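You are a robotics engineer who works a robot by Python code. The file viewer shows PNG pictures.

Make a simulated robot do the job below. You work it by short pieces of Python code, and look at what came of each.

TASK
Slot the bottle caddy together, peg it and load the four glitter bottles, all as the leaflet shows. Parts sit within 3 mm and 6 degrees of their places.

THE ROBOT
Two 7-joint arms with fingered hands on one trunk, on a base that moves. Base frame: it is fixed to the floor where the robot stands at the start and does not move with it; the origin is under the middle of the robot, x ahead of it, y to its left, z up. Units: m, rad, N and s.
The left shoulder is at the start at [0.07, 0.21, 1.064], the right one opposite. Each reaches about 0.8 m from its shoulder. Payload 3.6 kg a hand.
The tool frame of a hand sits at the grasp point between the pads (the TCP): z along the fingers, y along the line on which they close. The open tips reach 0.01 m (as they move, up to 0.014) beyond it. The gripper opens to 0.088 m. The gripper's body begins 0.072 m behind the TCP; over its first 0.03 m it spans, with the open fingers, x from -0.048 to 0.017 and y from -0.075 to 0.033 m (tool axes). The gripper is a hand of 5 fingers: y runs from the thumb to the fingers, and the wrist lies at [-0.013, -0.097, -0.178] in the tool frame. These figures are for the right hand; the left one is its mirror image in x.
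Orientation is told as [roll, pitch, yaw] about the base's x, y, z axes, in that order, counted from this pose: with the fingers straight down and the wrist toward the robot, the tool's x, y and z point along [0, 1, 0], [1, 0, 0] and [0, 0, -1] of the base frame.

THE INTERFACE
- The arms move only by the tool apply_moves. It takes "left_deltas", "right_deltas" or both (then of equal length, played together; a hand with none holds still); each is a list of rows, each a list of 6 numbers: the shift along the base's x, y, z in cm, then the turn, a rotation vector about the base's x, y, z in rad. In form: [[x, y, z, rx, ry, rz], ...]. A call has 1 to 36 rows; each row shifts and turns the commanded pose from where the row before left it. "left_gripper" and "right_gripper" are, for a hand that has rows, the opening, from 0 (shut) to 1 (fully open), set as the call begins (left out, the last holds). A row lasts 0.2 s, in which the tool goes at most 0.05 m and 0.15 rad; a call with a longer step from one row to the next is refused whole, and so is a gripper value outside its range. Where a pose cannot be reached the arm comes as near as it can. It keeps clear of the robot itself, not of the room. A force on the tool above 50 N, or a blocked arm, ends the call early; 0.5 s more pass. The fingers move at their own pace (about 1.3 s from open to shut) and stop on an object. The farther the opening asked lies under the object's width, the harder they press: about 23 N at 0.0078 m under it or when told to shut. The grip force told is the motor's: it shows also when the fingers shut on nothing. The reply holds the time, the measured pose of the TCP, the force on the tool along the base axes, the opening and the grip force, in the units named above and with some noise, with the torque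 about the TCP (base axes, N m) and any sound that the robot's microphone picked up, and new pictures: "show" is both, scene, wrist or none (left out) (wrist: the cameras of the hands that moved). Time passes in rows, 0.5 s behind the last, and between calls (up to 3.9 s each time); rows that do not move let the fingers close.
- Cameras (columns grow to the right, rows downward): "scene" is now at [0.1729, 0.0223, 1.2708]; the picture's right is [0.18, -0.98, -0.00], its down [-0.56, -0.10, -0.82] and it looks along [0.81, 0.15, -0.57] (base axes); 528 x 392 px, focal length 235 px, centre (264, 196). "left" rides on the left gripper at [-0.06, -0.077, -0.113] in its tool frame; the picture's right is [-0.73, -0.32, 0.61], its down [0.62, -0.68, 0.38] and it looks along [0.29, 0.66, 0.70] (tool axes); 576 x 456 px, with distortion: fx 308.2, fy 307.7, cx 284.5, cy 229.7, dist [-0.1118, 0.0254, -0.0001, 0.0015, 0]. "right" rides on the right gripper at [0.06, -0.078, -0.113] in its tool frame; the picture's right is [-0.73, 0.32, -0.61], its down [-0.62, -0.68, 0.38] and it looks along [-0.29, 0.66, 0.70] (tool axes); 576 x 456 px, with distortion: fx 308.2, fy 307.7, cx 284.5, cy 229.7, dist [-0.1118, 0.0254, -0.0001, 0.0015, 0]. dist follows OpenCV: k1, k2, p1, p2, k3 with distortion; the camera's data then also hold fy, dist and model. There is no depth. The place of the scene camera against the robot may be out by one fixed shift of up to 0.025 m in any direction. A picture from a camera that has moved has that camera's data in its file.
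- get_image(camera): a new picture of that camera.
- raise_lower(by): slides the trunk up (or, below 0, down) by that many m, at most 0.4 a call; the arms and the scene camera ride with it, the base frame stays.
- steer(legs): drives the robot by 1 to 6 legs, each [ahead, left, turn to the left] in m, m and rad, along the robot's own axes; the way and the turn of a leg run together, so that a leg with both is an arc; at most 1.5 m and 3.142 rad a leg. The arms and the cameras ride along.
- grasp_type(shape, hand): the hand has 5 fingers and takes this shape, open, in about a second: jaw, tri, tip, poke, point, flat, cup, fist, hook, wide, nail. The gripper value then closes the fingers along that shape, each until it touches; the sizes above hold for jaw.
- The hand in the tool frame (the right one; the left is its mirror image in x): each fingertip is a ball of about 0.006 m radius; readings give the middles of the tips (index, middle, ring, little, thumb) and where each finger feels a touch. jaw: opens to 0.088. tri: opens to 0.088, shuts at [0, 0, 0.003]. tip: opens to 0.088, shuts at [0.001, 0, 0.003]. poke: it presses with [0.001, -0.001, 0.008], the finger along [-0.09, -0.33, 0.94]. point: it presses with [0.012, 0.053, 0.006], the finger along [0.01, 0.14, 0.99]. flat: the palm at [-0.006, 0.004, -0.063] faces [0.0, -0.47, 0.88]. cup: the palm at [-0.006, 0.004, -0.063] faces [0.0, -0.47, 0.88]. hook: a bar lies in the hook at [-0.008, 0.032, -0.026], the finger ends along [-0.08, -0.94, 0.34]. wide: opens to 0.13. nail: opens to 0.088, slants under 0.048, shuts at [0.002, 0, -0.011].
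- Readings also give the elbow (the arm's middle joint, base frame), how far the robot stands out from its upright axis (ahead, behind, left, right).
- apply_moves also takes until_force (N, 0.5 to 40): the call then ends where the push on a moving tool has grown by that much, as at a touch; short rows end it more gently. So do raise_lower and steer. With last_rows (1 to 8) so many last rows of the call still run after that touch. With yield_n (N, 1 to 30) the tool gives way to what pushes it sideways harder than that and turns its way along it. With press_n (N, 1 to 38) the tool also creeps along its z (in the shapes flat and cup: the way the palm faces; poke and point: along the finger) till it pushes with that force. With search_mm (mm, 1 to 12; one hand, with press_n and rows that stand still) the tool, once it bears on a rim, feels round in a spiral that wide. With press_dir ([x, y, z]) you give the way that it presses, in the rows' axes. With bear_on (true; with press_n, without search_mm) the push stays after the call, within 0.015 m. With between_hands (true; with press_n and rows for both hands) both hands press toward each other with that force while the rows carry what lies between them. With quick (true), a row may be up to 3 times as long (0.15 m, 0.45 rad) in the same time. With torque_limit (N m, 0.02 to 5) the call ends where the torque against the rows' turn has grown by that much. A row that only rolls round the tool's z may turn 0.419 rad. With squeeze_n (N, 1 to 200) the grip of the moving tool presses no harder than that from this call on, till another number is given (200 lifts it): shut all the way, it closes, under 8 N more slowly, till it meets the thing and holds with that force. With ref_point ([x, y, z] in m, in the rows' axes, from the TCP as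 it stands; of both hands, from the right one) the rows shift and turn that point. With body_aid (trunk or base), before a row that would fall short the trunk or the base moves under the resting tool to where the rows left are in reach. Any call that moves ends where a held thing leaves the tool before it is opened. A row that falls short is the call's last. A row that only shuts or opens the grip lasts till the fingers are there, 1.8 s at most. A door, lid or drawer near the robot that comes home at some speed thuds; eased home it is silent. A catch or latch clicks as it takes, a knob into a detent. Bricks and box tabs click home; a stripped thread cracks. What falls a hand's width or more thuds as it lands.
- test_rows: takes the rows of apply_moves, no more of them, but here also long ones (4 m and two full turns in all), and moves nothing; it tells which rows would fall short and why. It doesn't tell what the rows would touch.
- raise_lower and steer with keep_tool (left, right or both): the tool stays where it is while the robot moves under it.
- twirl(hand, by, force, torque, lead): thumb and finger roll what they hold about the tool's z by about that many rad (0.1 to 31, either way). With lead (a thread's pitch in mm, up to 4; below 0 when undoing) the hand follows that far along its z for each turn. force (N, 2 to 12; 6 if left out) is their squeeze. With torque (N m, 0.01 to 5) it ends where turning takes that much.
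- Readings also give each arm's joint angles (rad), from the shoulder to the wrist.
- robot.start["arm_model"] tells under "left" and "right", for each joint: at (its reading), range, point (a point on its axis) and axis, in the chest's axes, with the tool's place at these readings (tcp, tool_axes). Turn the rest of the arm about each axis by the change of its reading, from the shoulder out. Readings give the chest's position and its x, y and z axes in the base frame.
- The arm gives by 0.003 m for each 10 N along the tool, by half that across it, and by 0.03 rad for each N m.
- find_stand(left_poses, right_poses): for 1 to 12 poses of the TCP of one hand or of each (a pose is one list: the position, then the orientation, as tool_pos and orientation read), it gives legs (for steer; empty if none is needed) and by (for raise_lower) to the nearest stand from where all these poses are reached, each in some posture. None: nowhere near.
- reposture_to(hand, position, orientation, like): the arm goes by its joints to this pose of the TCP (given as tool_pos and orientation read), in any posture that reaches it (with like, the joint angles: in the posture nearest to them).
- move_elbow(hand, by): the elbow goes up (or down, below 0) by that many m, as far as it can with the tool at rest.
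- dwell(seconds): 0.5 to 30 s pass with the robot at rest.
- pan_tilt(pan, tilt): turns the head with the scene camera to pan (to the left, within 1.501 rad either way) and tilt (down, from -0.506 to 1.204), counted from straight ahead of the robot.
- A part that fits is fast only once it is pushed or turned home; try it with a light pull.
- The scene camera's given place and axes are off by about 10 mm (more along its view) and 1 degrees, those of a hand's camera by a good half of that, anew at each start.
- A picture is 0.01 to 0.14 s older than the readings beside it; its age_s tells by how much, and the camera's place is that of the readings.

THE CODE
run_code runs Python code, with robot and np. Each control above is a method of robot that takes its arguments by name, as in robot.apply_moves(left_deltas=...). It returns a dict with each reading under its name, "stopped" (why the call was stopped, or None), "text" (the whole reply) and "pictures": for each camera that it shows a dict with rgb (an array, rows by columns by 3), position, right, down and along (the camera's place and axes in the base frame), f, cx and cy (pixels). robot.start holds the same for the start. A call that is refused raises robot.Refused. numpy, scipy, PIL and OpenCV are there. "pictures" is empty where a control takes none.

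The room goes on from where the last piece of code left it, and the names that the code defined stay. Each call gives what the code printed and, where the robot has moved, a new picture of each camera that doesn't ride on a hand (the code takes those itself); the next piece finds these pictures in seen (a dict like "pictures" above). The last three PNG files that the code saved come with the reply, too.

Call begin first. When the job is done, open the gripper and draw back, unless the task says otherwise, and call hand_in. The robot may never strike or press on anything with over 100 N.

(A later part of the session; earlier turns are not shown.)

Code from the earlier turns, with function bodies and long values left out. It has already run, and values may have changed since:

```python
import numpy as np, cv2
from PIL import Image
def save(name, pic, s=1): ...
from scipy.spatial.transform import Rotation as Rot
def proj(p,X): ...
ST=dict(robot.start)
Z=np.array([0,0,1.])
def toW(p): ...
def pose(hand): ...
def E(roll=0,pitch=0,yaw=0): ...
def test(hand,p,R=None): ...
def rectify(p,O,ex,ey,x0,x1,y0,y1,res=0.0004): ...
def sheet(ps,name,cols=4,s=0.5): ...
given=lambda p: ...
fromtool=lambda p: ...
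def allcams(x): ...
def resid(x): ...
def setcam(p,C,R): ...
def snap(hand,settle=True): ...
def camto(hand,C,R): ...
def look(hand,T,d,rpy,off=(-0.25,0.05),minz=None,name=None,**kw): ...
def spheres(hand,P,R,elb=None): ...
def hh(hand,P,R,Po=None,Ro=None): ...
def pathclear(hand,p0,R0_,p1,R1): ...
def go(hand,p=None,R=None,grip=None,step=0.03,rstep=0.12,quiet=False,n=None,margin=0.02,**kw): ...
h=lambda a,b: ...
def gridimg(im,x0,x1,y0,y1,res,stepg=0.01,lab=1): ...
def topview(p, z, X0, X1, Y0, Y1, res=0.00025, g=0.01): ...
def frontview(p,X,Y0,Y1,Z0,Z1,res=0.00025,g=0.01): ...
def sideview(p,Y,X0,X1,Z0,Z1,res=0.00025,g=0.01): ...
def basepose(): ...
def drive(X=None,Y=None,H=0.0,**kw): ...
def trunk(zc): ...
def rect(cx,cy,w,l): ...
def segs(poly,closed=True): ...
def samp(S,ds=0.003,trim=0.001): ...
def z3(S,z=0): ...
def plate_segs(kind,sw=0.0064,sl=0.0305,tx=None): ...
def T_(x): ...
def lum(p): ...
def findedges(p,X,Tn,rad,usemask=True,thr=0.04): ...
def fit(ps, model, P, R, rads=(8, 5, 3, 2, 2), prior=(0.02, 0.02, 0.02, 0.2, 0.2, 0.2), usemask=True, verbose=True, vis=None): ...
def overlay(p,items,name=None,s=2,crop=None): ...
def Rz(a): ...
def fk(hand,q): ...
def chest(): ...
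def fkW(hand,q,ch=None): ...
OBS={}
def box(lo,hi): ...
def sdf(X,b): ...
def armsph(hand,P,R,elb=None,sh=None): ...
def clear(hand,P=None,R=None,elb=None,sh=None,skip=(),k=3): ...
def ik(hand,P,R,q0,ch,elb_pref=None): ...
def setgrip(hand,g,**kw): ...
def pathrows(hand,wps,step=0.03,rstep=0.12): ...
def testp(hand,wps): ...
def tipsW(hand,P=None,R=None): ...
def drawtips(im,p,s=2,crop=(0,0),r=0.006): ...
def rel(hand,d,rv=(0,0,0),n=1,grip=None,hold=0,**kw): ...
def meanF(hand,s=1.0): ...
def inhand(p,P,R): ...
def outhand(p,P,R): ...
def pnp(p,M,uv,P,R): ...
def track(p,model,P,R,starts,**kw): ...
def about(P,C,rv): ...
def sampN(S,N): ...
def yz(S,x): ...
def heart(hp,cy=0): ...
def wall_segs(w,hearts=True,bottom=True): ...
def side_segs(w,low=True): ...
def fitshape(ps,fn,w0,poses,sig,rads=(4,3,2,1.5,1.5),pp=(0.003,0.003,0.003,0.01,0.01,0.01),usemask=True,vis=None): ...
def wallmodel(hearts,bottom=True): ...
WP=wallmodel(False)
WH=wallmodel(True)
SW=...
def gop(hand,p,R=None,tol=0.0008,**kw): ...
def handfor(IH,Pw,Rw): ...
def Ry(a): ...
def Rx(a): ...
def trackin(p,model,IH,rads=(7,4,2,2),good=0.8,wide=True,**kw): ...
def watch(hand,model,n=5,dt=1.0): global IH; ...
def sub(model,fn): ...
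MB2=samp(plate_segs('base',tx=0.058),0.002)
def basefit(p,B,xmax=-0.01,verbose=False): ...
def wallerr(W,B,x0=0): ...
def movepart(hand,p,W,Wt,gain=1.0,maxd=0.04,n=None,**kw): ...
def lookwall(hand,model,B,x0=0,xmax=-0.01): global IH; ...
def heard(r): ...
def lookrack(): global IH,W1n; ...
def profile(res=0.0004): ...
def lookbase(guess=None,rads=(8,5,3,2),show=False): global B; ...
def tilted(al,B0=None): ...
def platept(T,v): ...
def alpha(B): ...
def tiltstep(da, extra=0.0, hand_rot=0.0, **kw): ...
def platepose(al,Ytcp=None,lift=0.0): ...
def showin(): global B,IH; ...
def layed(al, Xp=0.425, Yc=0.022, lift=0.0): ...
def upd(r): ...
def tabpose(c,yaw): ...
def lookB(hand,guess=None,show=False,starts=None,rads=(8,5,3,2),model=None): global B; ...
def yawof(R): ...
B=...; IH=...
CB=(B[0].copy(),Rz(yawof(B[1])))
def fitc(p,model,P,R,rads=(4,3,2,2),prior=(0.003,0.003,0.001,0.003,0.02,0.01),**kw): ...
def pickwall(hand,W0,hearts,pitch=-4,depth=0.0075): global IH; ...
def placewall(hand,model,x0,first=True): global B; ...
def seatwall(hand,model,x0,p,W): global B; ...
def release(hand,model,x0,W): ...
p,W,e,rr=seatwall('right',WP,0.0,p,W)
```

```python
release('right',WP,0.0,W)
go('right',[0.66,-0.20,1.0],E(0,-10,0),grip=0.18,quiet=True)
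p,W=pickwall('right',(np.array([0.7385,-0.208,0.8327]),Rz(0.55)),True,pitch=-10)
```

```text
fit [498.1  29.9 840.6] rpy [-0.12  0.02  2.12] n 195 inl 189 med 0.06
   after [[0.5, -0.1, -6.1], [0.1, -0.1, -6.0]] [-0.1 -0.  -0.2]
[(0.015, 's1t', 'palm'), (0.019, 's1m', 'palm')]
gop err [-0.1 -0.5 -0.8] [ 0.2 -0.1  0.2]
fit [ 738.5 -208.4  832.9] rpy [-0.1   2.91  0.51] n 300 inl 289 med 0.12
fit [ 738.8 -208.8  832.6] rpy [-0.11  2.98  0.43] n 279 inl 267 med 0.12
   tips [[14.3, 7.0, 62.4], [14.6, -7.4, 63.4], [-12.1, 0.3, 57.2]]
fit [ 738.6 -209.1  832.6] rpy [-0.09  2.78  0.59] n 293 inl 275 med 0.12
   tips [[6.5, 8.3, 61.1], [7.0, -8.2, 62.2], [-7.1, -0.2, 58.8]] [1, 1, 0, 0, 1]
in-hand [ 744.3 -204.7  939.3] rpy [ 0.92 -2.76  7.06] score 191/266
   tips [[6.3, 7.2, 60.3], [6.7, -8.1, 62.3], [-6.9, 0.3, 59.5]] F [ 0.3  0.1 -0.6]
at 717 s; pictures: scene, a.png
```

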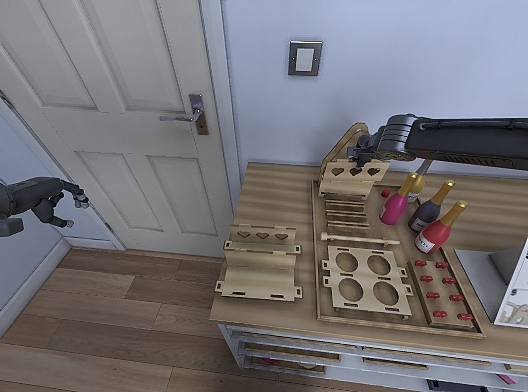

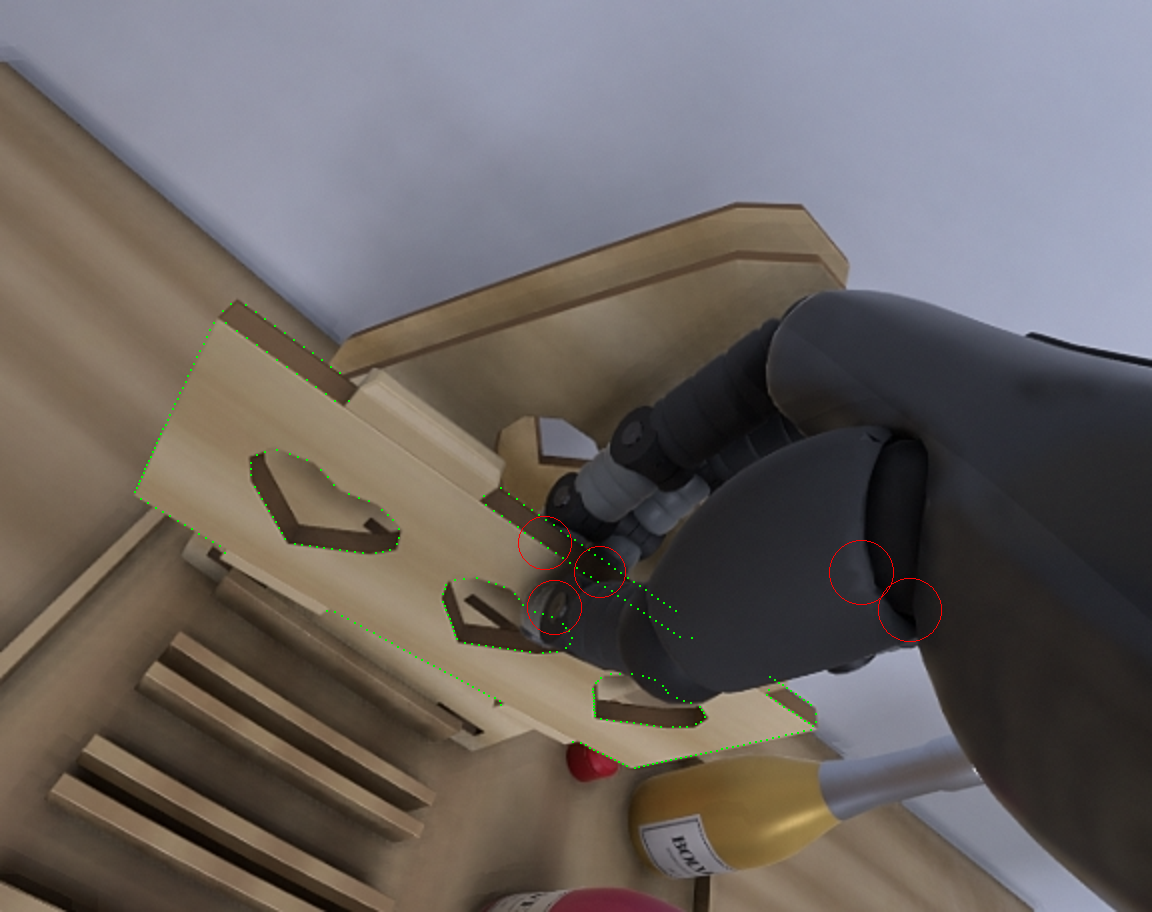

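```python
del OBS['w3']
go('right',[0.68,-0.19,1.03],E(0,-7,0),quiet=True)
drive(-0.03,0.0)
CB=(np.array([0.4977,0.0298,0.8416]),Rz(2.35))
def basefit(p,B,xmax=-0.01,verbose=False):
    if xmax<-0.05: return fit([p],sub(MB2,lambda M:M[:,0]<-0.0745),*CB,rads=(4,3,2,2),prior=(0.0005,0.0005,0.0002,0.001,0.001,0.002),verbose=verbose)
    return fit([p],sub(MB2,lambda M:M[:,0]<xmax),*B,rads=(5,3,2,2),prior=(0.003,0.003,0.002,0.004,0.004,0.02),verbose=verbose)
p=snap('right');W=trackin(p,WH,IH);IH=inhand(p,*W)
go('right',*handfor(IH,CB[0]+[-0.072,-0.02,0.125],CB[1]),quiet=True)
p,W=placewall('right',WH,-0.072)
p,W,e,rr=seatwall('right',WH,-0.072,p,W)
overlay(p,[(WH,*W),(MB2,*B)],'a.png',1.5)
```

```text
base [-0.0307 -0.0004  0.0138] None
in-hand [ 593.9 -155.4  965.1] rpy [ 0.82 -1.57  6.18] score 208/283
every row is in reach
right fingertips at the last pose, as now bent (base frame
in-hand [425.5  26.8 880.5] rpy [-0.06  0.17  1.9 ] score 203/268
   base [497.9  29.6 841.6] [-0.    0.    2.41] tabs L,R [[-0.0, 0.2, 32.8], [-0.8, 0.3, 32.9]] F [ 0.2  0.5 -0.6]
in-hand [425.6  27.8 861.5] rpy [-0.08  0.2   2.42] score 211/271
   base [497.3  29.8 841.6] [-0.01 -0.    2.4 ] tabs L,R [[0.3, 1.0, 13.9], [0.3, 1.0, 14.0]] F [-0.1  0.1 -0.5]
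in-hand [426.1  27.3 853. ] rpy [ 0.4  -0.21  2.3 ] score 217/288
   base [497.8  29.9 841.6] [0.   0.   2.33] tabs L,R [[0.3, 0.3, 5.7], [0.3, 0.3, 5.1]] F [ 0.2  0.3 -0.3]
in-hand [426.   26.9 842.3] rpy [ 0.37 -1.09  2.27] score 213/294
   base [497.8  30.  841.6] [-0.    0.    2.35] tabs L,R [[0.2, -0.1, -5.1], [0.1, -0.1, -5.7]] F [-0.1  1.   0.7]
  stop: stopped in row 4 (right hand): the force on the tool changed by as much as was asked; the commanded pose now lies on the row's line, as far along as the tool got
in-hand [426.9  25.6 842.8] rpy [-0.11  0.83  2.25] score 208/290
   base [499.   29.7 841.7] [-0.01  0.01  2.4 ] tabs L,R [[-0.2, -1.1, -5.0], [-0.5, -1.1, -4.9]] F [0.1 1.1 0.2]
   rel [-0.1  0.8 -0.1]
at 733 s; pictures: scene, a.png
```

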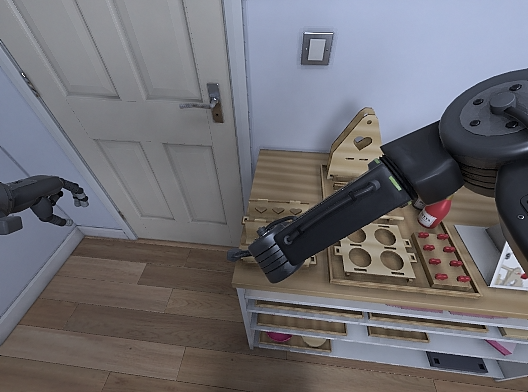

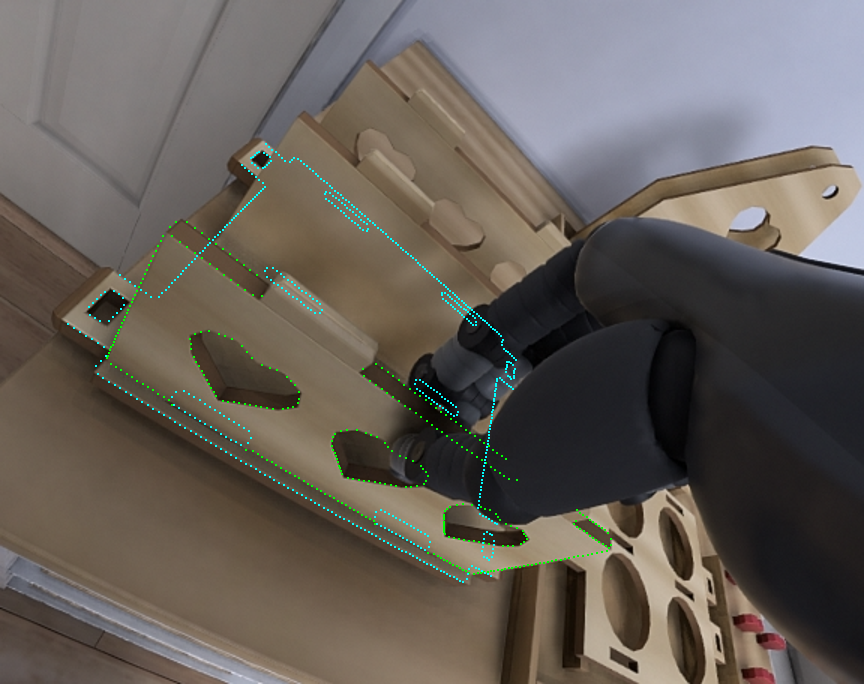

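```python
setgrip('right',0.22);rel('right',[0,0,0.035],n=5);rel('right',[0,0,0.04],n=3)
# --- solids for occlusion: raster in (a,b), thickness along axis k
RS=0.0005
def raster(outer,holes,lo=(-0.13,-0.13),n=(820,820)):
    m=np.zeros(n,np.uint8);f=lambda P:np.round((np.array(P)-lo)/RS).astype(np.int32)[:,::-1]
    for o in outer: cv2.fillPoly(m,[f(o)],1)
    for o in holes: cv2.fillPoly(m,[f(o)],0)
    return m
an16=(np.arange(16)+0.5)*np.pi/8
def plate_solid(kind):
    tx=0.022 if kind=='top' else 0.058
    outer=[rect(0,0,0.16,0.17)]+[rect(sx*tx,0,0.026,0.212) for sx in(-1,1)]
    holes=[np.c_[sx*0.036+0.0288*np.cos(an16),sy*0.04+0.0288*np.sin(an16)] for sx in(-1,1) for sy in(-1,1)] if kind=='top' else []
    return dict(m=raster(outer,holes),ab=(0,1),k=2,lev=(0,-0.003,-0.006) if kind=='top' else (0,-0.004,-0.008))
SOL=dict(top=plate_solid('top'),base=plate_solid('base'))
SOL['wall']=dict(m=raster([rect(0,0.035,0.17,0.07)]+[rect(s*0.045,0.035,0.03,0.083) for s in(-1,1)],[]),ab=(1,2),k=0,lev=(-0.003,0,0.003))
SW[7]=0.019
SOL['side']=dict(m=raster([np.array([[-.08,0],[.08,0],[.08,SW[1]],[SW[2],SW[3]],[SW[4],SW[5]],[-SW[4],SW[5]],[-SW[2],SW[3]],[-.08,SW[1]]])],[heart(SW[10:])]),ab=(1,2),k=0,lev=(-0.003,0,0.003))
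for s_ in SOL.values(): s_['md']=cv2.dilate(s_['m'],np.ones((7,7)))
def visible(C,X,solids):
    ok=np.ones(len(X),bool)
    for kind,P,R in solids:
        s_=SOL[kind];c=(C-P)@R;x=(X-P)@R;d=x-c;L=np.linalg.norm(d,axis=1)
        for lv in s_['lev']:
            t=(lv-c[s_['k']])/(d[:,s_['k']]+1e-12);q=c+d*t[:,None]
            ij=np.round((q[:,s_['ab']]+0.13)/RS).astype(int);inn=(ij>=0).all(1)&(ij<820).all(1)&(t>0)&((1-t)*L>0.004)
            ij=np.clip(ij,0,819);ok&=~(inn&(s_['md'][ij[:,0],ij[:,1]]>0))
    return ok
def xf(model,P,R):
    def m(c):
        M,T=model(R.T@(c-P)) if callable(model) else model
        return P+M@R.T,T@R.T
    return m
def join(*ms):
    def m(c):
        o=[q(c) if callable(q) else q for q in ms];return np.vstack([a for a,b in o]),np.vstack([b for a,b in o])
    return m
I3=np.eye(3)
WPOS=[np.array([x,0,0.]) for x in(-0.072,0,0.072)]
def occl(model,solids):
    def m(c):
        M,T=model(c) if callable(model) else model;ok=visible(c,M,solids);return M[ok],T[ok]
    return m
MBo=sub(MB2,lambda M:~((np.abs(M[:,1])<0.07)&(np.abs(M[:,0])<0.077)))
SOLW=[('wall',w,I3) for w in WPOS]
def wallm(hearts): 
    base=wallmodel(hearts)
    def m(c):
        M,T=base(c);k=M[:,2]>0.0005;return M[k],T[k]
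    return m
def selfocc(i): return occl(xf(wallm(i!=1),WPOS[i],I3),[s_ for j,s_ in enumerate(SOLW) if j!=i])
MBOX=join(occl(MBo,SOLW),*[selfocc(i) for i in range(3)])
def surveywalls(p):
    Bn=fit([p],MBOX,*CB,rads=(5,3,2,2))
    for i in range(3):
        Wn=fit([p],occl(wallm(i!=1),[('wall',WPOS[j]-WPOS[i],I3) for j in range(3) if j!=i]),Bn[0]+Bn[1]@WPOS[i],Bn[1],rads=(6,4,2,2),prior=(0.0003,0.0003,0.0003,0.002,0.03,0.002),verbose=False)
        print('   wall',i,'top tabs',[(((Wn[0]+Wn[1]@np.array([0,y,0.07])-Bn[0])@Bn[1]-WPOS[i]-[0,y,0.07])*1000).round(1).tolist() for y in(0.045,-0.045)])
    return Bn
go('right',[0.47,-0.08,1.0],E(0,0,30),quiet=True)
p=snap('right');Bn=surveywalls(p);overlay(p,[(MBOX,*Bn)],'a.png')
```

```text
fit [498.1  29.8 841.8] rpy [-0.04 -0.01  2.34] n 913 inl 841 med 0.17
   wall 0 top tabs [[0.1, -0.1, -0.2], [0.0, -0.1, -0.3]]
   wall 1 top tabs [[0.2, 0.4, -0.0], [0.1, 0.4, -0.0]]
   wall 2 top tabs [[0.2, 0.1, -0.1], [0.2, 0.1, -0.1]]
at 740 s; pictures: scene, a.png
```

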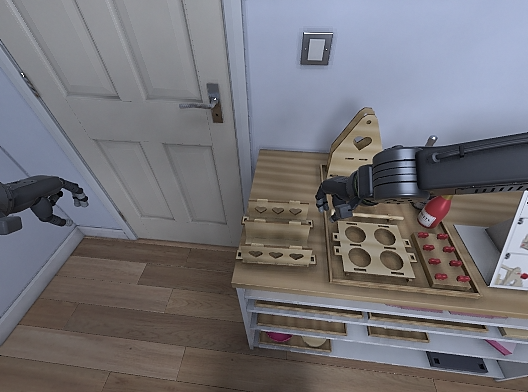

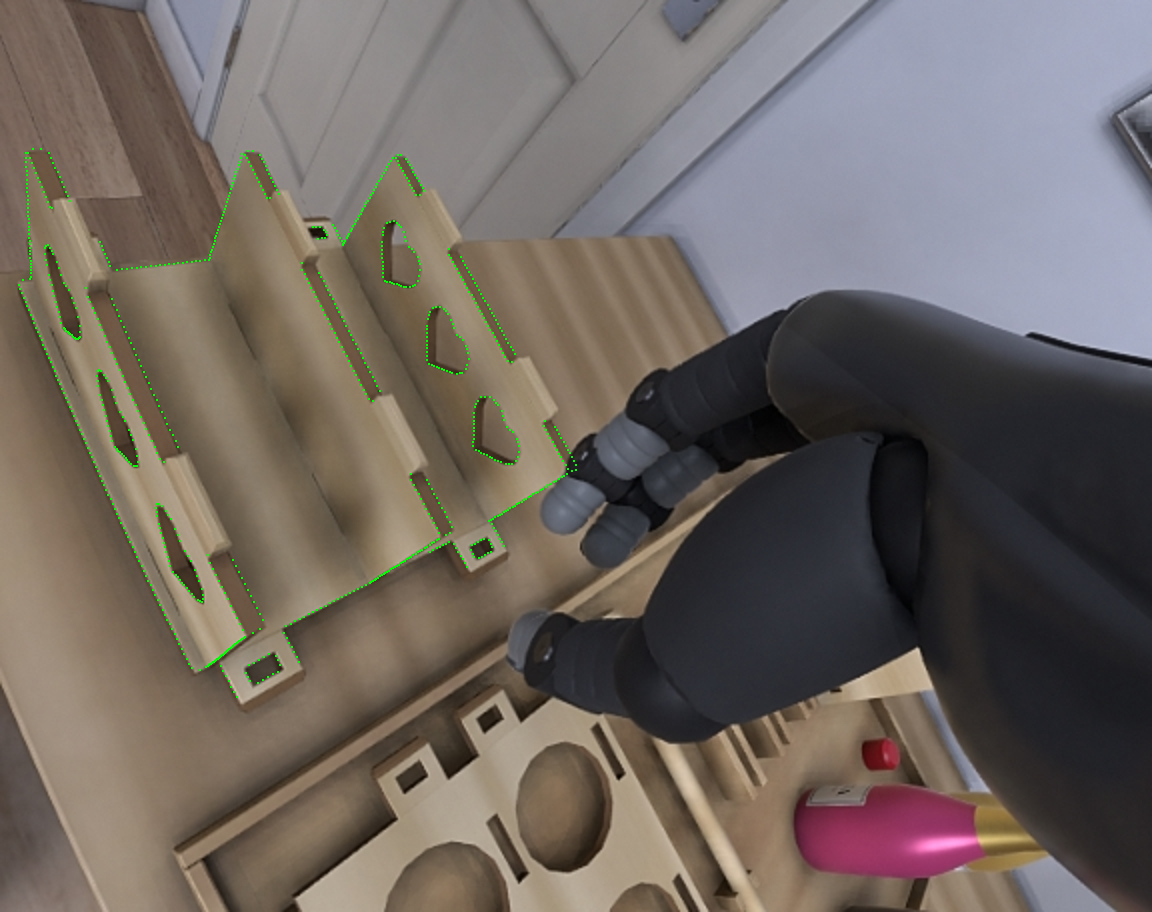

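```python
MT2=samp(plate_segs('top'),0.002)
TOP=(np.array([0.5,-0.2298,0.8428]),Rz(0.5))
Rg=Rz(0.5)@E(0,-1.0,48);Pg=TOP[0]+[0,0,-0.003+0.003]
go('right',Pg+[0,0,0.12],Rg,grip=0.8,quiet=True);print(clear('right',k=2))
s=gop('right',Pg+[0,0,0.025],Rg,step=0.015);print(clear('right',k=2))
TOP=fit([s],MT2,*TOP,rads=(4,3,2,2))
r=rel('right',TOP[0]+[0,0,0.0002]-s['tP'],n=7,until_force=2.5)
p=snap('right');TOP=fit([p],MT2,*TOP,rads=(4,3,2,2))
print('   tips',((tipsW('right',p['tP'],p['tR'])[[0,1,4]]-TOP[0])@TOP[1]*1000).round(1).tolist())
drawtips(overlay(p,[(MT2,*TOP)]),p).save('a.png')
```

```text
[(0.152, 'redn', 'palm2'), (0.157, 'red', 'palm')]
gop err [-0.   0.5 -0. ] [-0. -0. -0.]
[(0.067, 'table', 'palm'), (0.1, 'rimF', 'palm')]
fit [ 500.2 -230.9  842.8] rpy [-0.05 -0.05  0.52] n 536 inl 535 med 0.09
fit [ 500.3 -229.7  843.6] rpy [-0.08 -0.05  0.47] n 532 inl 532 med 0.09
   tips [[24.1, 34.0, -2.0], [34.3, 24.5, -1.8], [-27.2, -32.5, -2.7]]
at 748 s; pictures: scene, a.png
```

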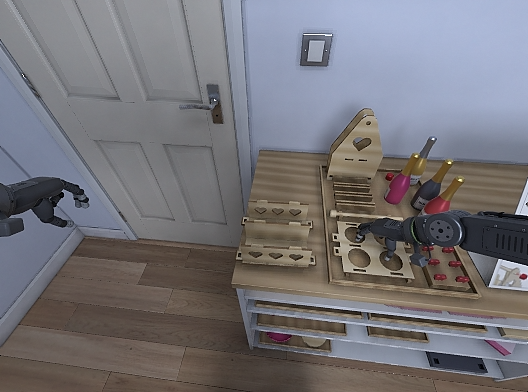

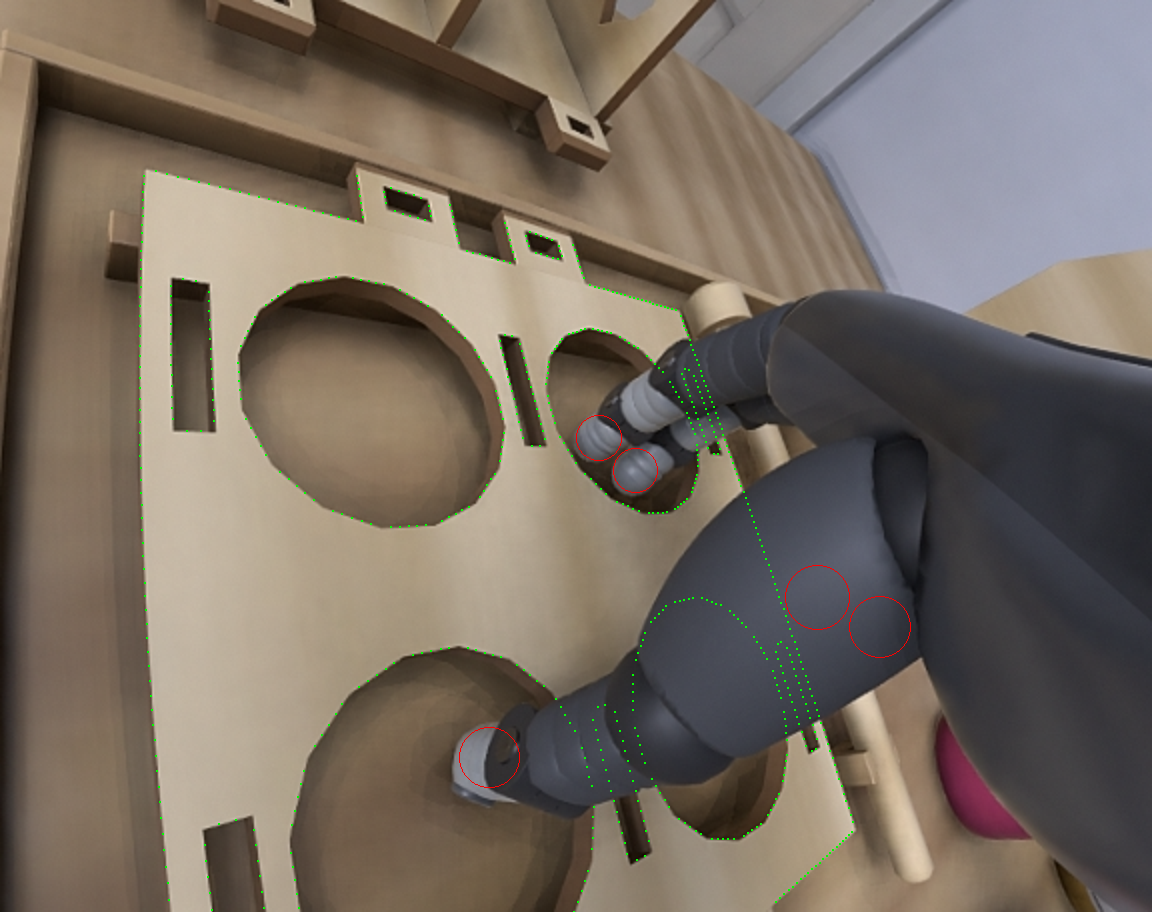

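```python
rel('right',[0,0,-0.001],hold=1)
setgrip('right',0,squeeze_n=5);upd(robot.dwell(seconds=0.5));setgrip('right',0,squeeze_n=10)
p=snap('right');TP=fit([p],MT2,*TOP,rads=(6,4,2,2));IH=inhand(p,*TP)
def showheld(hand,model):
    global IH
    p=snap(hand);T=trackin(p,model,IH);IH=inhand(p,*T)
    print('   tips',((tipsW(hand,p['tP'],p['tR'])[[0,1,4]]-T[0])@T[1]*1000).round(1).tolist(),'F',toW(ST[hand+'_mean force']).round(1),[int(t is not None) for t in ST.get(hand+'_touch',[])],'t',ST['time']);return p,T
p,TP=showheld('right',MT2)
rel('right',[0,0,0.012],n=4);p,TP=showheld('right',MT2)
for i in range(2):
    upd(robot.dwell(seconds=2));p,TP=showheld('right',MT2)
```

```text
fit [ 499.8 -231.1  844. ] rpy [-0.07 -0.11  0.32] n 519 inl 519 med 0.1
in-hand [ 499.8 -231.1  844. ] rpy [-0.07 -0.11  0.32] score 440/519
   tips [[15.4, 26.3, -2.6], [27.4, 18.0, -2.3], [-18.5, -22.4, -3.3]] F [ 0.5 -0.3  0. ] [1, 1, 0, 0, 1] t 752.2
in-hand [ 499.2 -231.9  853.9] rpy [-0.4  -0.33  0.33] score 425/513
   tips [[15.5, 26.3, -2.3], [27.5, 18.0, -2.2], [-18.5, -22.4, -3.1]] F [ 0.2  0.3 -0.9] [1, 1, 0, 0, 1] t 754.0
in-hand [ 499.2 -231.9  853.8] rpy [-0.38 -0.31  0.34] score 425/513
   tips [[15.5, 26.3, -2.3], [27.5, 18.0, -2.2], [-18.5, -22.4, -3.1]] F [ 0.  -0.1 -1.1] [1, 1, 0, 0, 1] t 756.5
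in-hand [ 499.2 -231.9  853.8] rpy [-0.38 -0.31  0.33] score 424/513
   tips [[15.5, 26.3, -2.3], [27.5, 18.0, -2.2], [-18.5, -22.4, -3.1]] F [-0.2 -0.  -1. ] [1, 1, 0, 0, 1] t 759.0
at 759 s; pictures: scene
```

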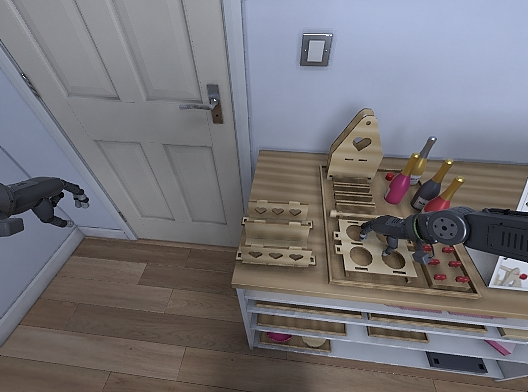

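```python
rel('right',[0,0,0.11],n=6)
FT=np.array([0,0,0.076])
go('right',*handfor(IH,CB[0]+FT+[0,0,0.045],CB[1]),step=0.02,quiet=True)
go('right',*handfor(IH,CB[0]+FT+[0,0,0.025],CB[1]),step=0.01,quiet=True)
setgrip('left',0.1)
pl=look('left',CB[0]+[0,0.03,0.05],0.27,(-10,-10,-35),off=(-0.3,0.0),name='lo',minz=0.88)
print(hh('left',*pose('left')))
def boxrel(p,T,verbose=True):
    rel_=((T[0]-CB[0])@CB[1],CB[1].T@T[1])
    m=occl(MBOX,[('top',*rel_)])
    Bn=fit([p],m,*CB,rads=(4,3,2,2),prior=(0.001,0.001,0.001,0.002,0.002,0.003),verbose=verbose)
    e=np.array([((T[0]+T[1]@np.array([x,y,0])-Bn[0])@Bn[1]-[x,y,0.076])*1000 for x,y in((-0.072,0.045),(-0.072,-0.045),(0.072,0.045),(0.072,-0.045))])
    return Bn,e,m
p,TP=showheld('right',MT2);Bn,e,m=boxrel(p,TP);print(e.round(1).tolist());overlay(p,[(m,*Bn),(MT2,*TP)],'a.png',1.5)
TL_=fit([pl],MT2,*TP,rads=(5,3,2,2));Bl,e,m=boxrel(pl,TL_);print(e.round(1).tolist());overlay(pl,[(m,*Bl),(MT2,*TL_)],'b.png',2)
```

```text
lo tcp [0.4695 0.1542 0.9865] cam [0.3625 0.1836 1.0906]
0.05003447442434632
in-hand [497.6  29.2 942.6] rpy [1.03 0.79 2.16] score 343/449
   tips [[15.2, 26.3, -2.8], [28.3, 17.5, -2.3], [-18.2, -21.9, -3.3]] F [ 0.1 -0.3 -1. ] [1, 1, 0, 0, 1] t 770.6
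fit [497.9  30.4 841.6] rpy [-0.01  0.02  2.36] n 165 inl 163 med 0.14
[[-0.1, -1.0, 26.8], [-0.5, -0.9, 25.1], [-0.2, -1.5, 24.8], [-0.5, -1.4, 23.2]]
fit [497.8  27.9 942.3] rpy [1.04 0.81 2.24] n 604 inl 585 med 0.1
fit [497.5  29.5 841.9] rpy [0.03 0.14 2.48] n 607 inl 583 med 0.12
[[0.3, -1.3, 26.0], [-0.1, -1.3, 24.5], [0.2, -1.8, 24.4], [-0.1, -1.8, 22.8]]
at 771 s; pictures: scene, a.png, b.png
```

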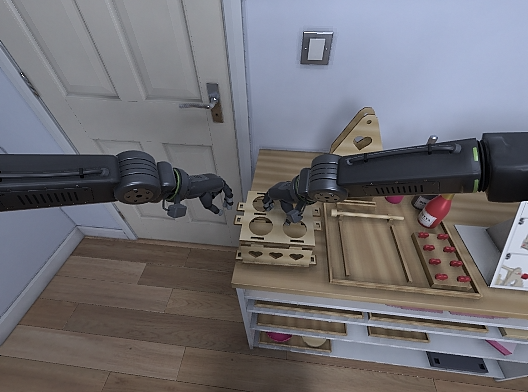

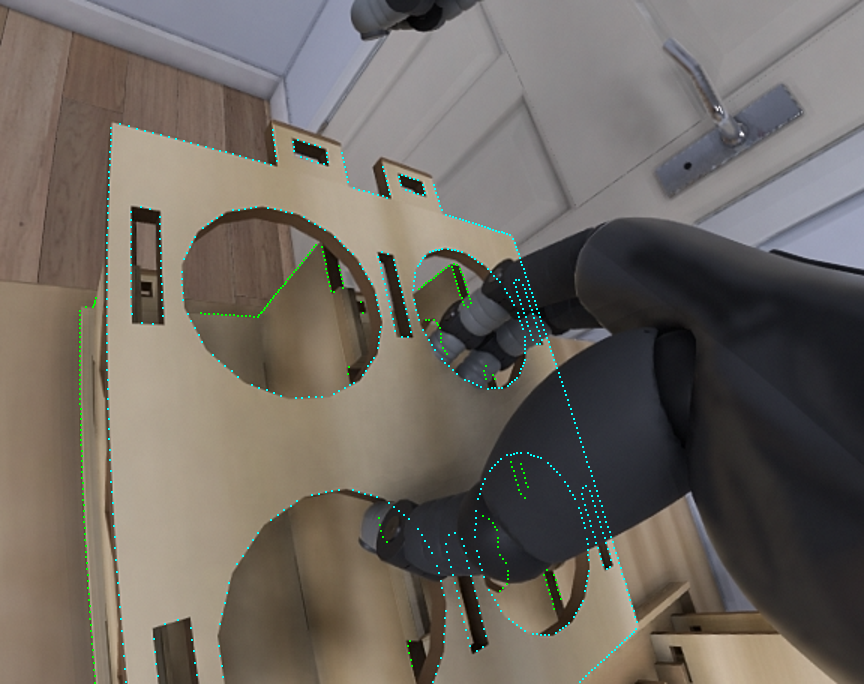

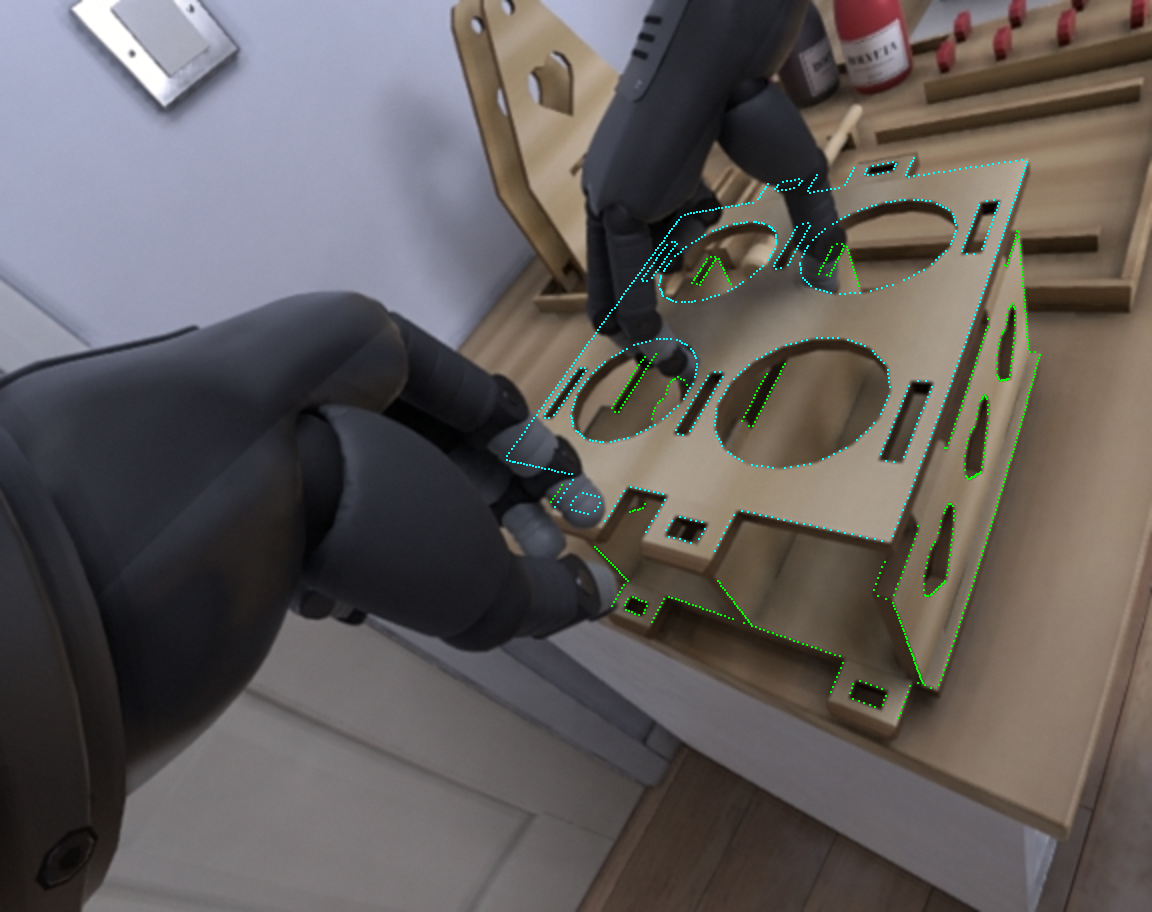

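```python
def looktop():
    p,TP=showheld('right',MT2);Bn,e,m=boxrel(p,TP,False)
    pl=snap('left',False);TL_=fit([pl],MT2,*TP,rads=(5,3,2,2),verbose=False);Bl,el,m=boxrel(pl,TL_,False)
    print('   R',e.round(1).tolist());print('   L',el.round(1).tolist())
    return p,TP,Bn,(e+el)/2,(el-e).mean(0)/2000
for it in range(6):
    p,TP,Bn,e,bias=looktop()
    if e[:,2].max()<11 and np.abs(e[:,:2]).max()<0.7 and np.ptp(e[:,2])<1.5:
        r=rel('right',Bn[1]@np.r_[-e[:,:2].mean(0)*0.0006,-(e[:,2].mean()-0.5)/1000],n=6,until_force=2.5)
        p,TP,Bn,e,bias=looktop();break
    movepart('right',p,TP,(Bn[0]+FT+[0,0,0.0092]-Bn[1]@bias*[1,1,0],Bn[1]))
```

```text
in-hand [497.5  29.2 942.6] rpy [1.02 0.79 2.15] score 342/448
   tips [[15.2, 26.3, -2.8], [28.3, 17.5, -2.3], [-18.2, -21.9, -3.3]] F [ 0.2  0.6 -0.9] [1, 1, 0, 0, 1] t 771.1
   R [[-0.2, -1.0, 26.8], [-0.5, -0.9, 25.2], [-0.2, -1.4, 24.8], [-0.5, -1.4, 23.2]]
   L [[0.1, -1.2, 26.1], [-0.3, -1.1, 24.5], [0.1, -1.7, 24.4], [-0.3, -1.7, 22.9]]
in-hand [498.7  30.  927.5] rpy [-0.05  0.17  2.23] score 345/441
   tips [[15.2, 26.3, -2.8], [28.3, 17.4, -2.3], [-18.2, -21.9, -3.2]] F [ 0.2  0.  -1. ] [1, 1, 0, 0, 1] t 772.5
   R [[0.8, 0.3, 10.5], [0.6, 0.3, 10.5], [0.8, -0.1, 10.1], [0.6, -0.1, 10.1]]
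   L [[1.1, 0.1, 9.7], [0.8, 0.1, 10.0], [1.1, -0.4, 9.6], [0.8, -0.4, 9.8]]
in-hand [498.   29.  926.3] rpy [-0.04  0.16  2.29] score 346/450
   tips [[15.2, 26.3, -2.8], [28.3, 17.4, -2.3], [-18.2, -21.9, -3.2]] F [ 0.   0.2 -0.9] [1, 1, 0, 0, 1] t 773.7
   R [[-0.3, 0.2, 8.9], [-0.6, 0.2, 8.9], [-0.3, -0.2, 8.5], [-0.6, -0.2, 8.5]]
   L [[-0.0, 0.1, 8.1], [-0.4, 0.1, 8.3], [-0.0, -0.5, 8.0], [-0.4, -0.5, 8.2]]
in-hand [498.   30.3 918.7] rpy [-0.06  0.13  2.35] score 339/445
   tips [[15.2, 26.3, -2.8], [28.3, 17.4, -2.3], [-18.3, -21.8, -3.2]] F [ 0.1  0.1 -0.6] [1, 1, 0, 0, 1] t 775.8
   R [[-0.1, 0.4, 1.2], [-0.2, 0.4, 1.3], [-0.1, 0.3, 0.9], [-0.2, 0.3, 1.0]]
   L [[0.2, 0.0, 0.6], [0.1, 0.0, 0.8], [0.2, -0.2, 0.5], [0.1, -0.2, 0.6]]
at 776 s; pictures: scene
```

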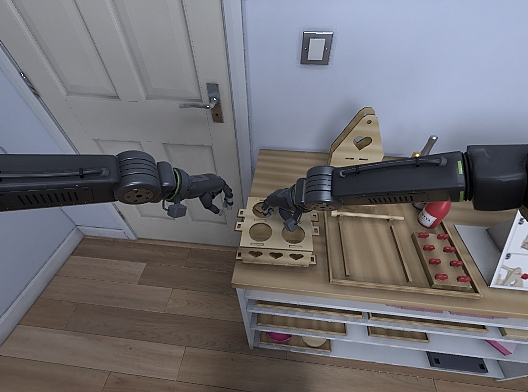

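```python
r=rel('right',[0,0,-0.003],n=3,until_force=3)
p,TP,Bn,e,bias=looktop()
setgrip('right',0.78);rel('right',[0,0,0.04],n=5)
go('right',[0.46,-0.16,1.04],E(0,0,40),quiet=True)
pl=snap('left');TL_=fit([pl],MT2,*TP,rads=(5,3,2,2));Bl,el,m=boxrel(pl,TL_);print(el.round(1).tolist())
p=snap('right');TR_=fit([p],MT2,*TP,rads=(5,3,2,2));Br,er,m=boxrel(p,TR_);print(er.round(1).tolist())
save('a.png',pl,2)
```

```text
in-hand [498.5  29.  918.1] rpy [-0.08 -0.08  2.26] score 332/443
   tips [[15.3, 26.6, -3.5], [28.4, 17.7, -3.0], [-18.1, -21.5, -3.9]] F [-0.3 -1.   3. ] [1, 1, 0, 0, 1] t 777.1
   R [[0.6, 0.5, -0.2], [0.4, 0.5, -0.1], [0.6, 0.2, -0.0], [0.4, 0.2, 0.1]]
   L [[0.8, -0.1, -0.9], [0.5, -0.1, -0.8], [0.8, -0.5, -0.4], [0.5, -0.5, -0.3]]
fit [498.5  29.9 917. ] rpy [-0.11 -0.13  2.39] n 783 inl 765 med 0.13
fit [498.2  30.  841.4] rpy [-0.02  0.05  2.54] n 414 inl 397 med 0.1
[[0.4, 0.1, -0.7], [0.2, 0.1, -0.6], [0.4, -0.3, -0.3], [0.2, -0.3, -0.1]]
fit [498.8  30.4 917.7] rpy [-0.01 -0.13  2.29] n 757 inl 718 med 0.09
fit [498.7  30.3 841.7] rpy [-0.03 -0.03  2.4 ] n 442 inl 420 med 0.1
[[0.2, 0.1, -0.1], [0.0, 0.1, -0.1], [0.2, -0.1, 0.2], [0.0, -0.1, 0.1]]
at 783 s; pictures: scene, a.png
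```

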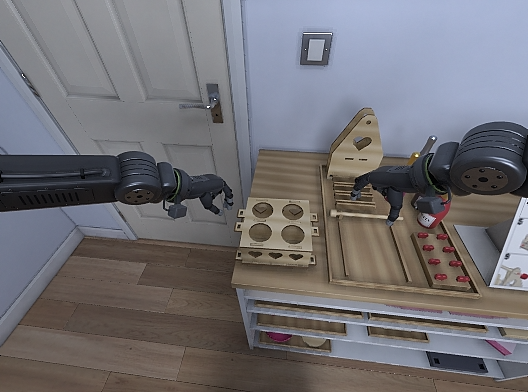

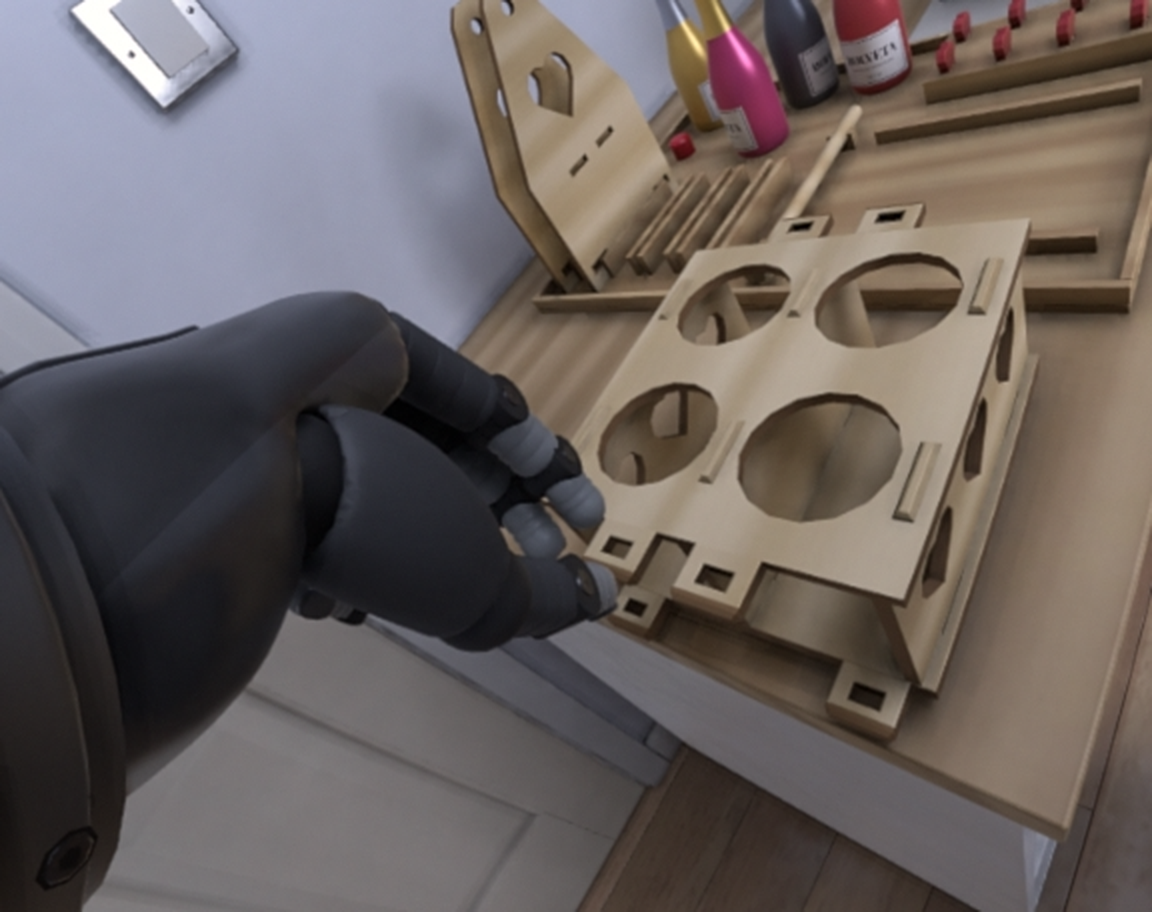

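```python
CB=(np.array([0.4983,0.030,0.8416]),Rz(2.4))
def addcaddy():
    OBS['caddy']=(CB[0]+[0,0,0.03],np.array([0.08,0.106,0.05]),CB[1])
addcaddy()
go('left',[0.42,0.30,1.05],E(0,-10,0),quiet=True)
upd(robot.grasp_type(shape='point',hand='right'));print(ST['right_fingertips'],ST['right_finger_gap'])
Rp=E(0,-40,90)
Pp=np.array([0.50,-0.15,0.88])
print(testp('right',[([0.47,-0.16,0.98],E(0,-25,80)),(Pp,Rp)]))
go('right',[0.47,-0.16,0.98],E(0,-25,80),quiet=True);print(clear('right'),ST['right_joint angles'])
go('right',Pp+[0,0,0.02],Rp,step=0.02,quiet=True);print(clear('right'),ST['right_joint angles'])
p=snap('right');save('a.png',p,2);print(p['position'])
```

```text
[[0.0122, 0.0535, 0.0009], [-0.0077, -0.0066, -0.0457], [-0.0203, -0.0087, -0.0495], [-0.0314, -0.0095, -0.0523], [0.0165, 0.028, -0.0229]] 0.0
(7, 'every row is in reach')
[(0.119, 'caddy', 'palm'), (0.142, 'redn', 'wrist'), (0.156, 'leaflet', 'wrist')] [1.33, 1.1, -1.627, 1.698, 2.545, -0.742, -1.41]
[(0.052, 'red', 'wrist'), (0.062, 'redn', 'wrist'), (0.075, 'caddy', 'palm')] [0.901, 0.761, -1.213, 1.098, 2.648, -1.204, -1.836]
[ 0.4441 -0.2717  0.9319]
at 792 s; pictures: scene, a.png
```

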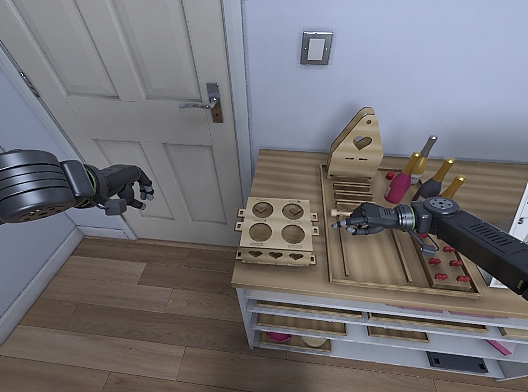

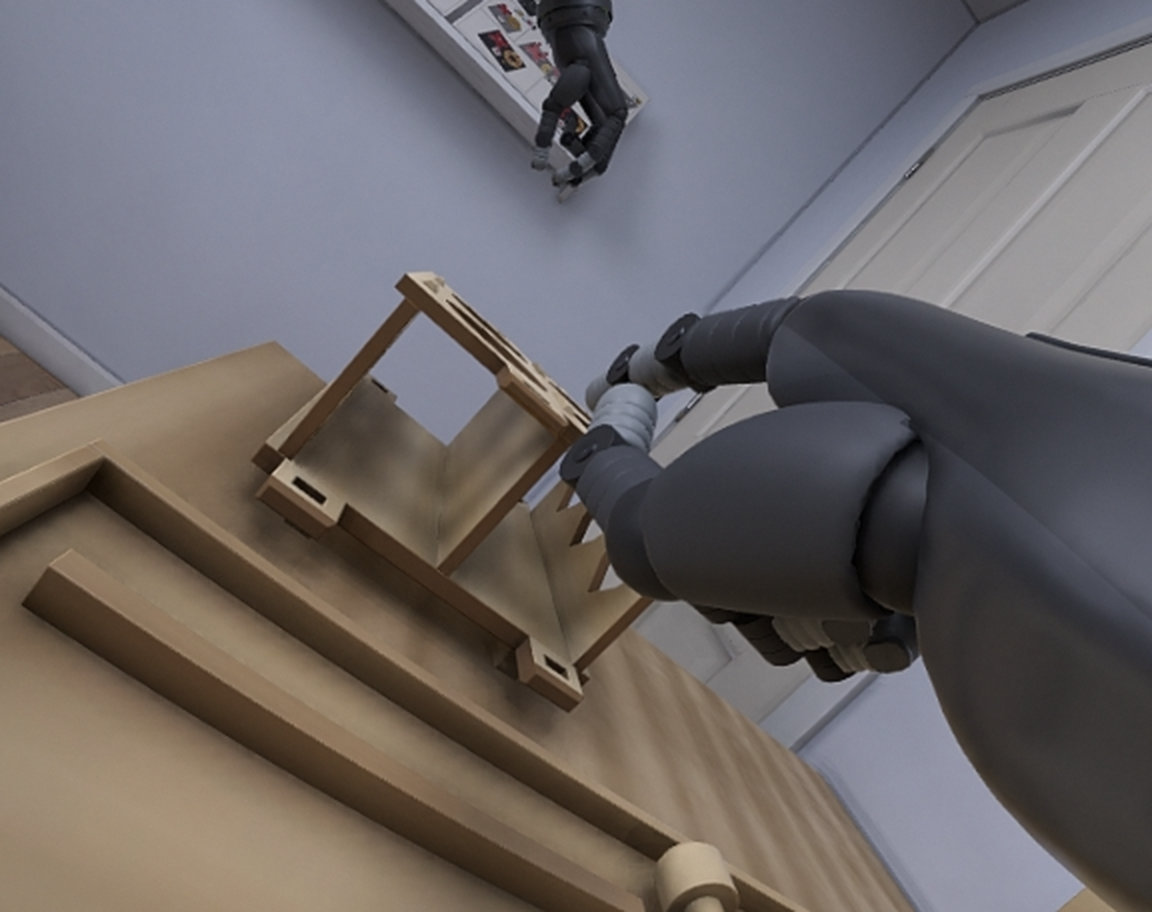

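```python
go('right',[0.50,-0.135,0.885],E(0,-25,80),step=0.02,quiet=True);print(clear('right'),tipsW('right')[0])
p=snap('right');print(p['position'])
SOLC=SOLW+[('top',FT,I3),('base',np.zeros(3),I3)]
def endm(c):
    # end faces of the box on the side that faces the camera
    s=1 if c[1]>0 else -1;S=[]
    for z0,z1,tx in((0,-0.008,0.058),(0.076,0.070,0.022)):
        for a,b in[(-0.08,-tx-0.013),(-tx+0.013,tx-0.013),(tx+0.013,0.08)]: S.append((np.array([a,s*0.085,z1]),np.array([b,s*0.085,z1])))
    for x in(-0.072,0,0.072):
        for e in(-0.003,0.003): S.append((np.array([x+e,s*0.085,0.001]),np.array([x+e,s*0.085,0.069])))
    return samp(S,0.002)
def topface(c):
    M,T=MT2;return (M+FT,T) if c[2]>0.09 else (M[:1]+FT,T[:1])
MCAD=join(occl(MBOX,[('top',FT,I3)]),topface,occl(endm,SOLC))
Bn=fit([p],MCAD,*CB,rads=(4,3,2,2))
def crop(p,X,w=50,s=6):
    u=proj(p,X);im=Image.fromarray(p['rgb'].astype(np.uint8)).crop((int(u[0]-w),int(u[1]-w),int(u[0]+w),int(u[1]+w))).resize((2*w*s,2*w*s),Image.BICUBIC);return np.array(im)
sheet([crop(p,platept(Bn,v),40,7) for v in([-0.058,-0.1,-0.004],[-0.022,-0.1,0.073])],'a.png',2)
im=rectify(p,platept(Bn,[0,-0.106,0]),Bn[1][:,0],Z,-0.085,0.0,-0.02,0.015,0.0001)
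im2=rectify(p,platept(Bn,[0,-0.106,0]),Bn[1][:,0],Z,-0.05,0.035,0.06,0.095,0.0001)
sheet([np.array(gridimg(im,-0.085,0.0,-0.02,0.015,0.0001,0.005))[:340,:840],np.array(gridimg(im2,-0.05,0.035,0.06,0.095,0.0001,0.005))[:340,:840]],'b.png',1)
```

```text
[(0.049, 'caddy', 'palm'), (0.067, 'rimL', 'palm'), (0.078, 'table', 'palm')] [ 0.4969 -0.0846  0.9055]
[ 0.4268 -0.2325  0.9463]
fit [498.5  30.2 841.6] rpy [0.04 0.01 2.48] n 877 inl 762 med 0.18
at 793 s; pictures: scene, a.png, b.png
```

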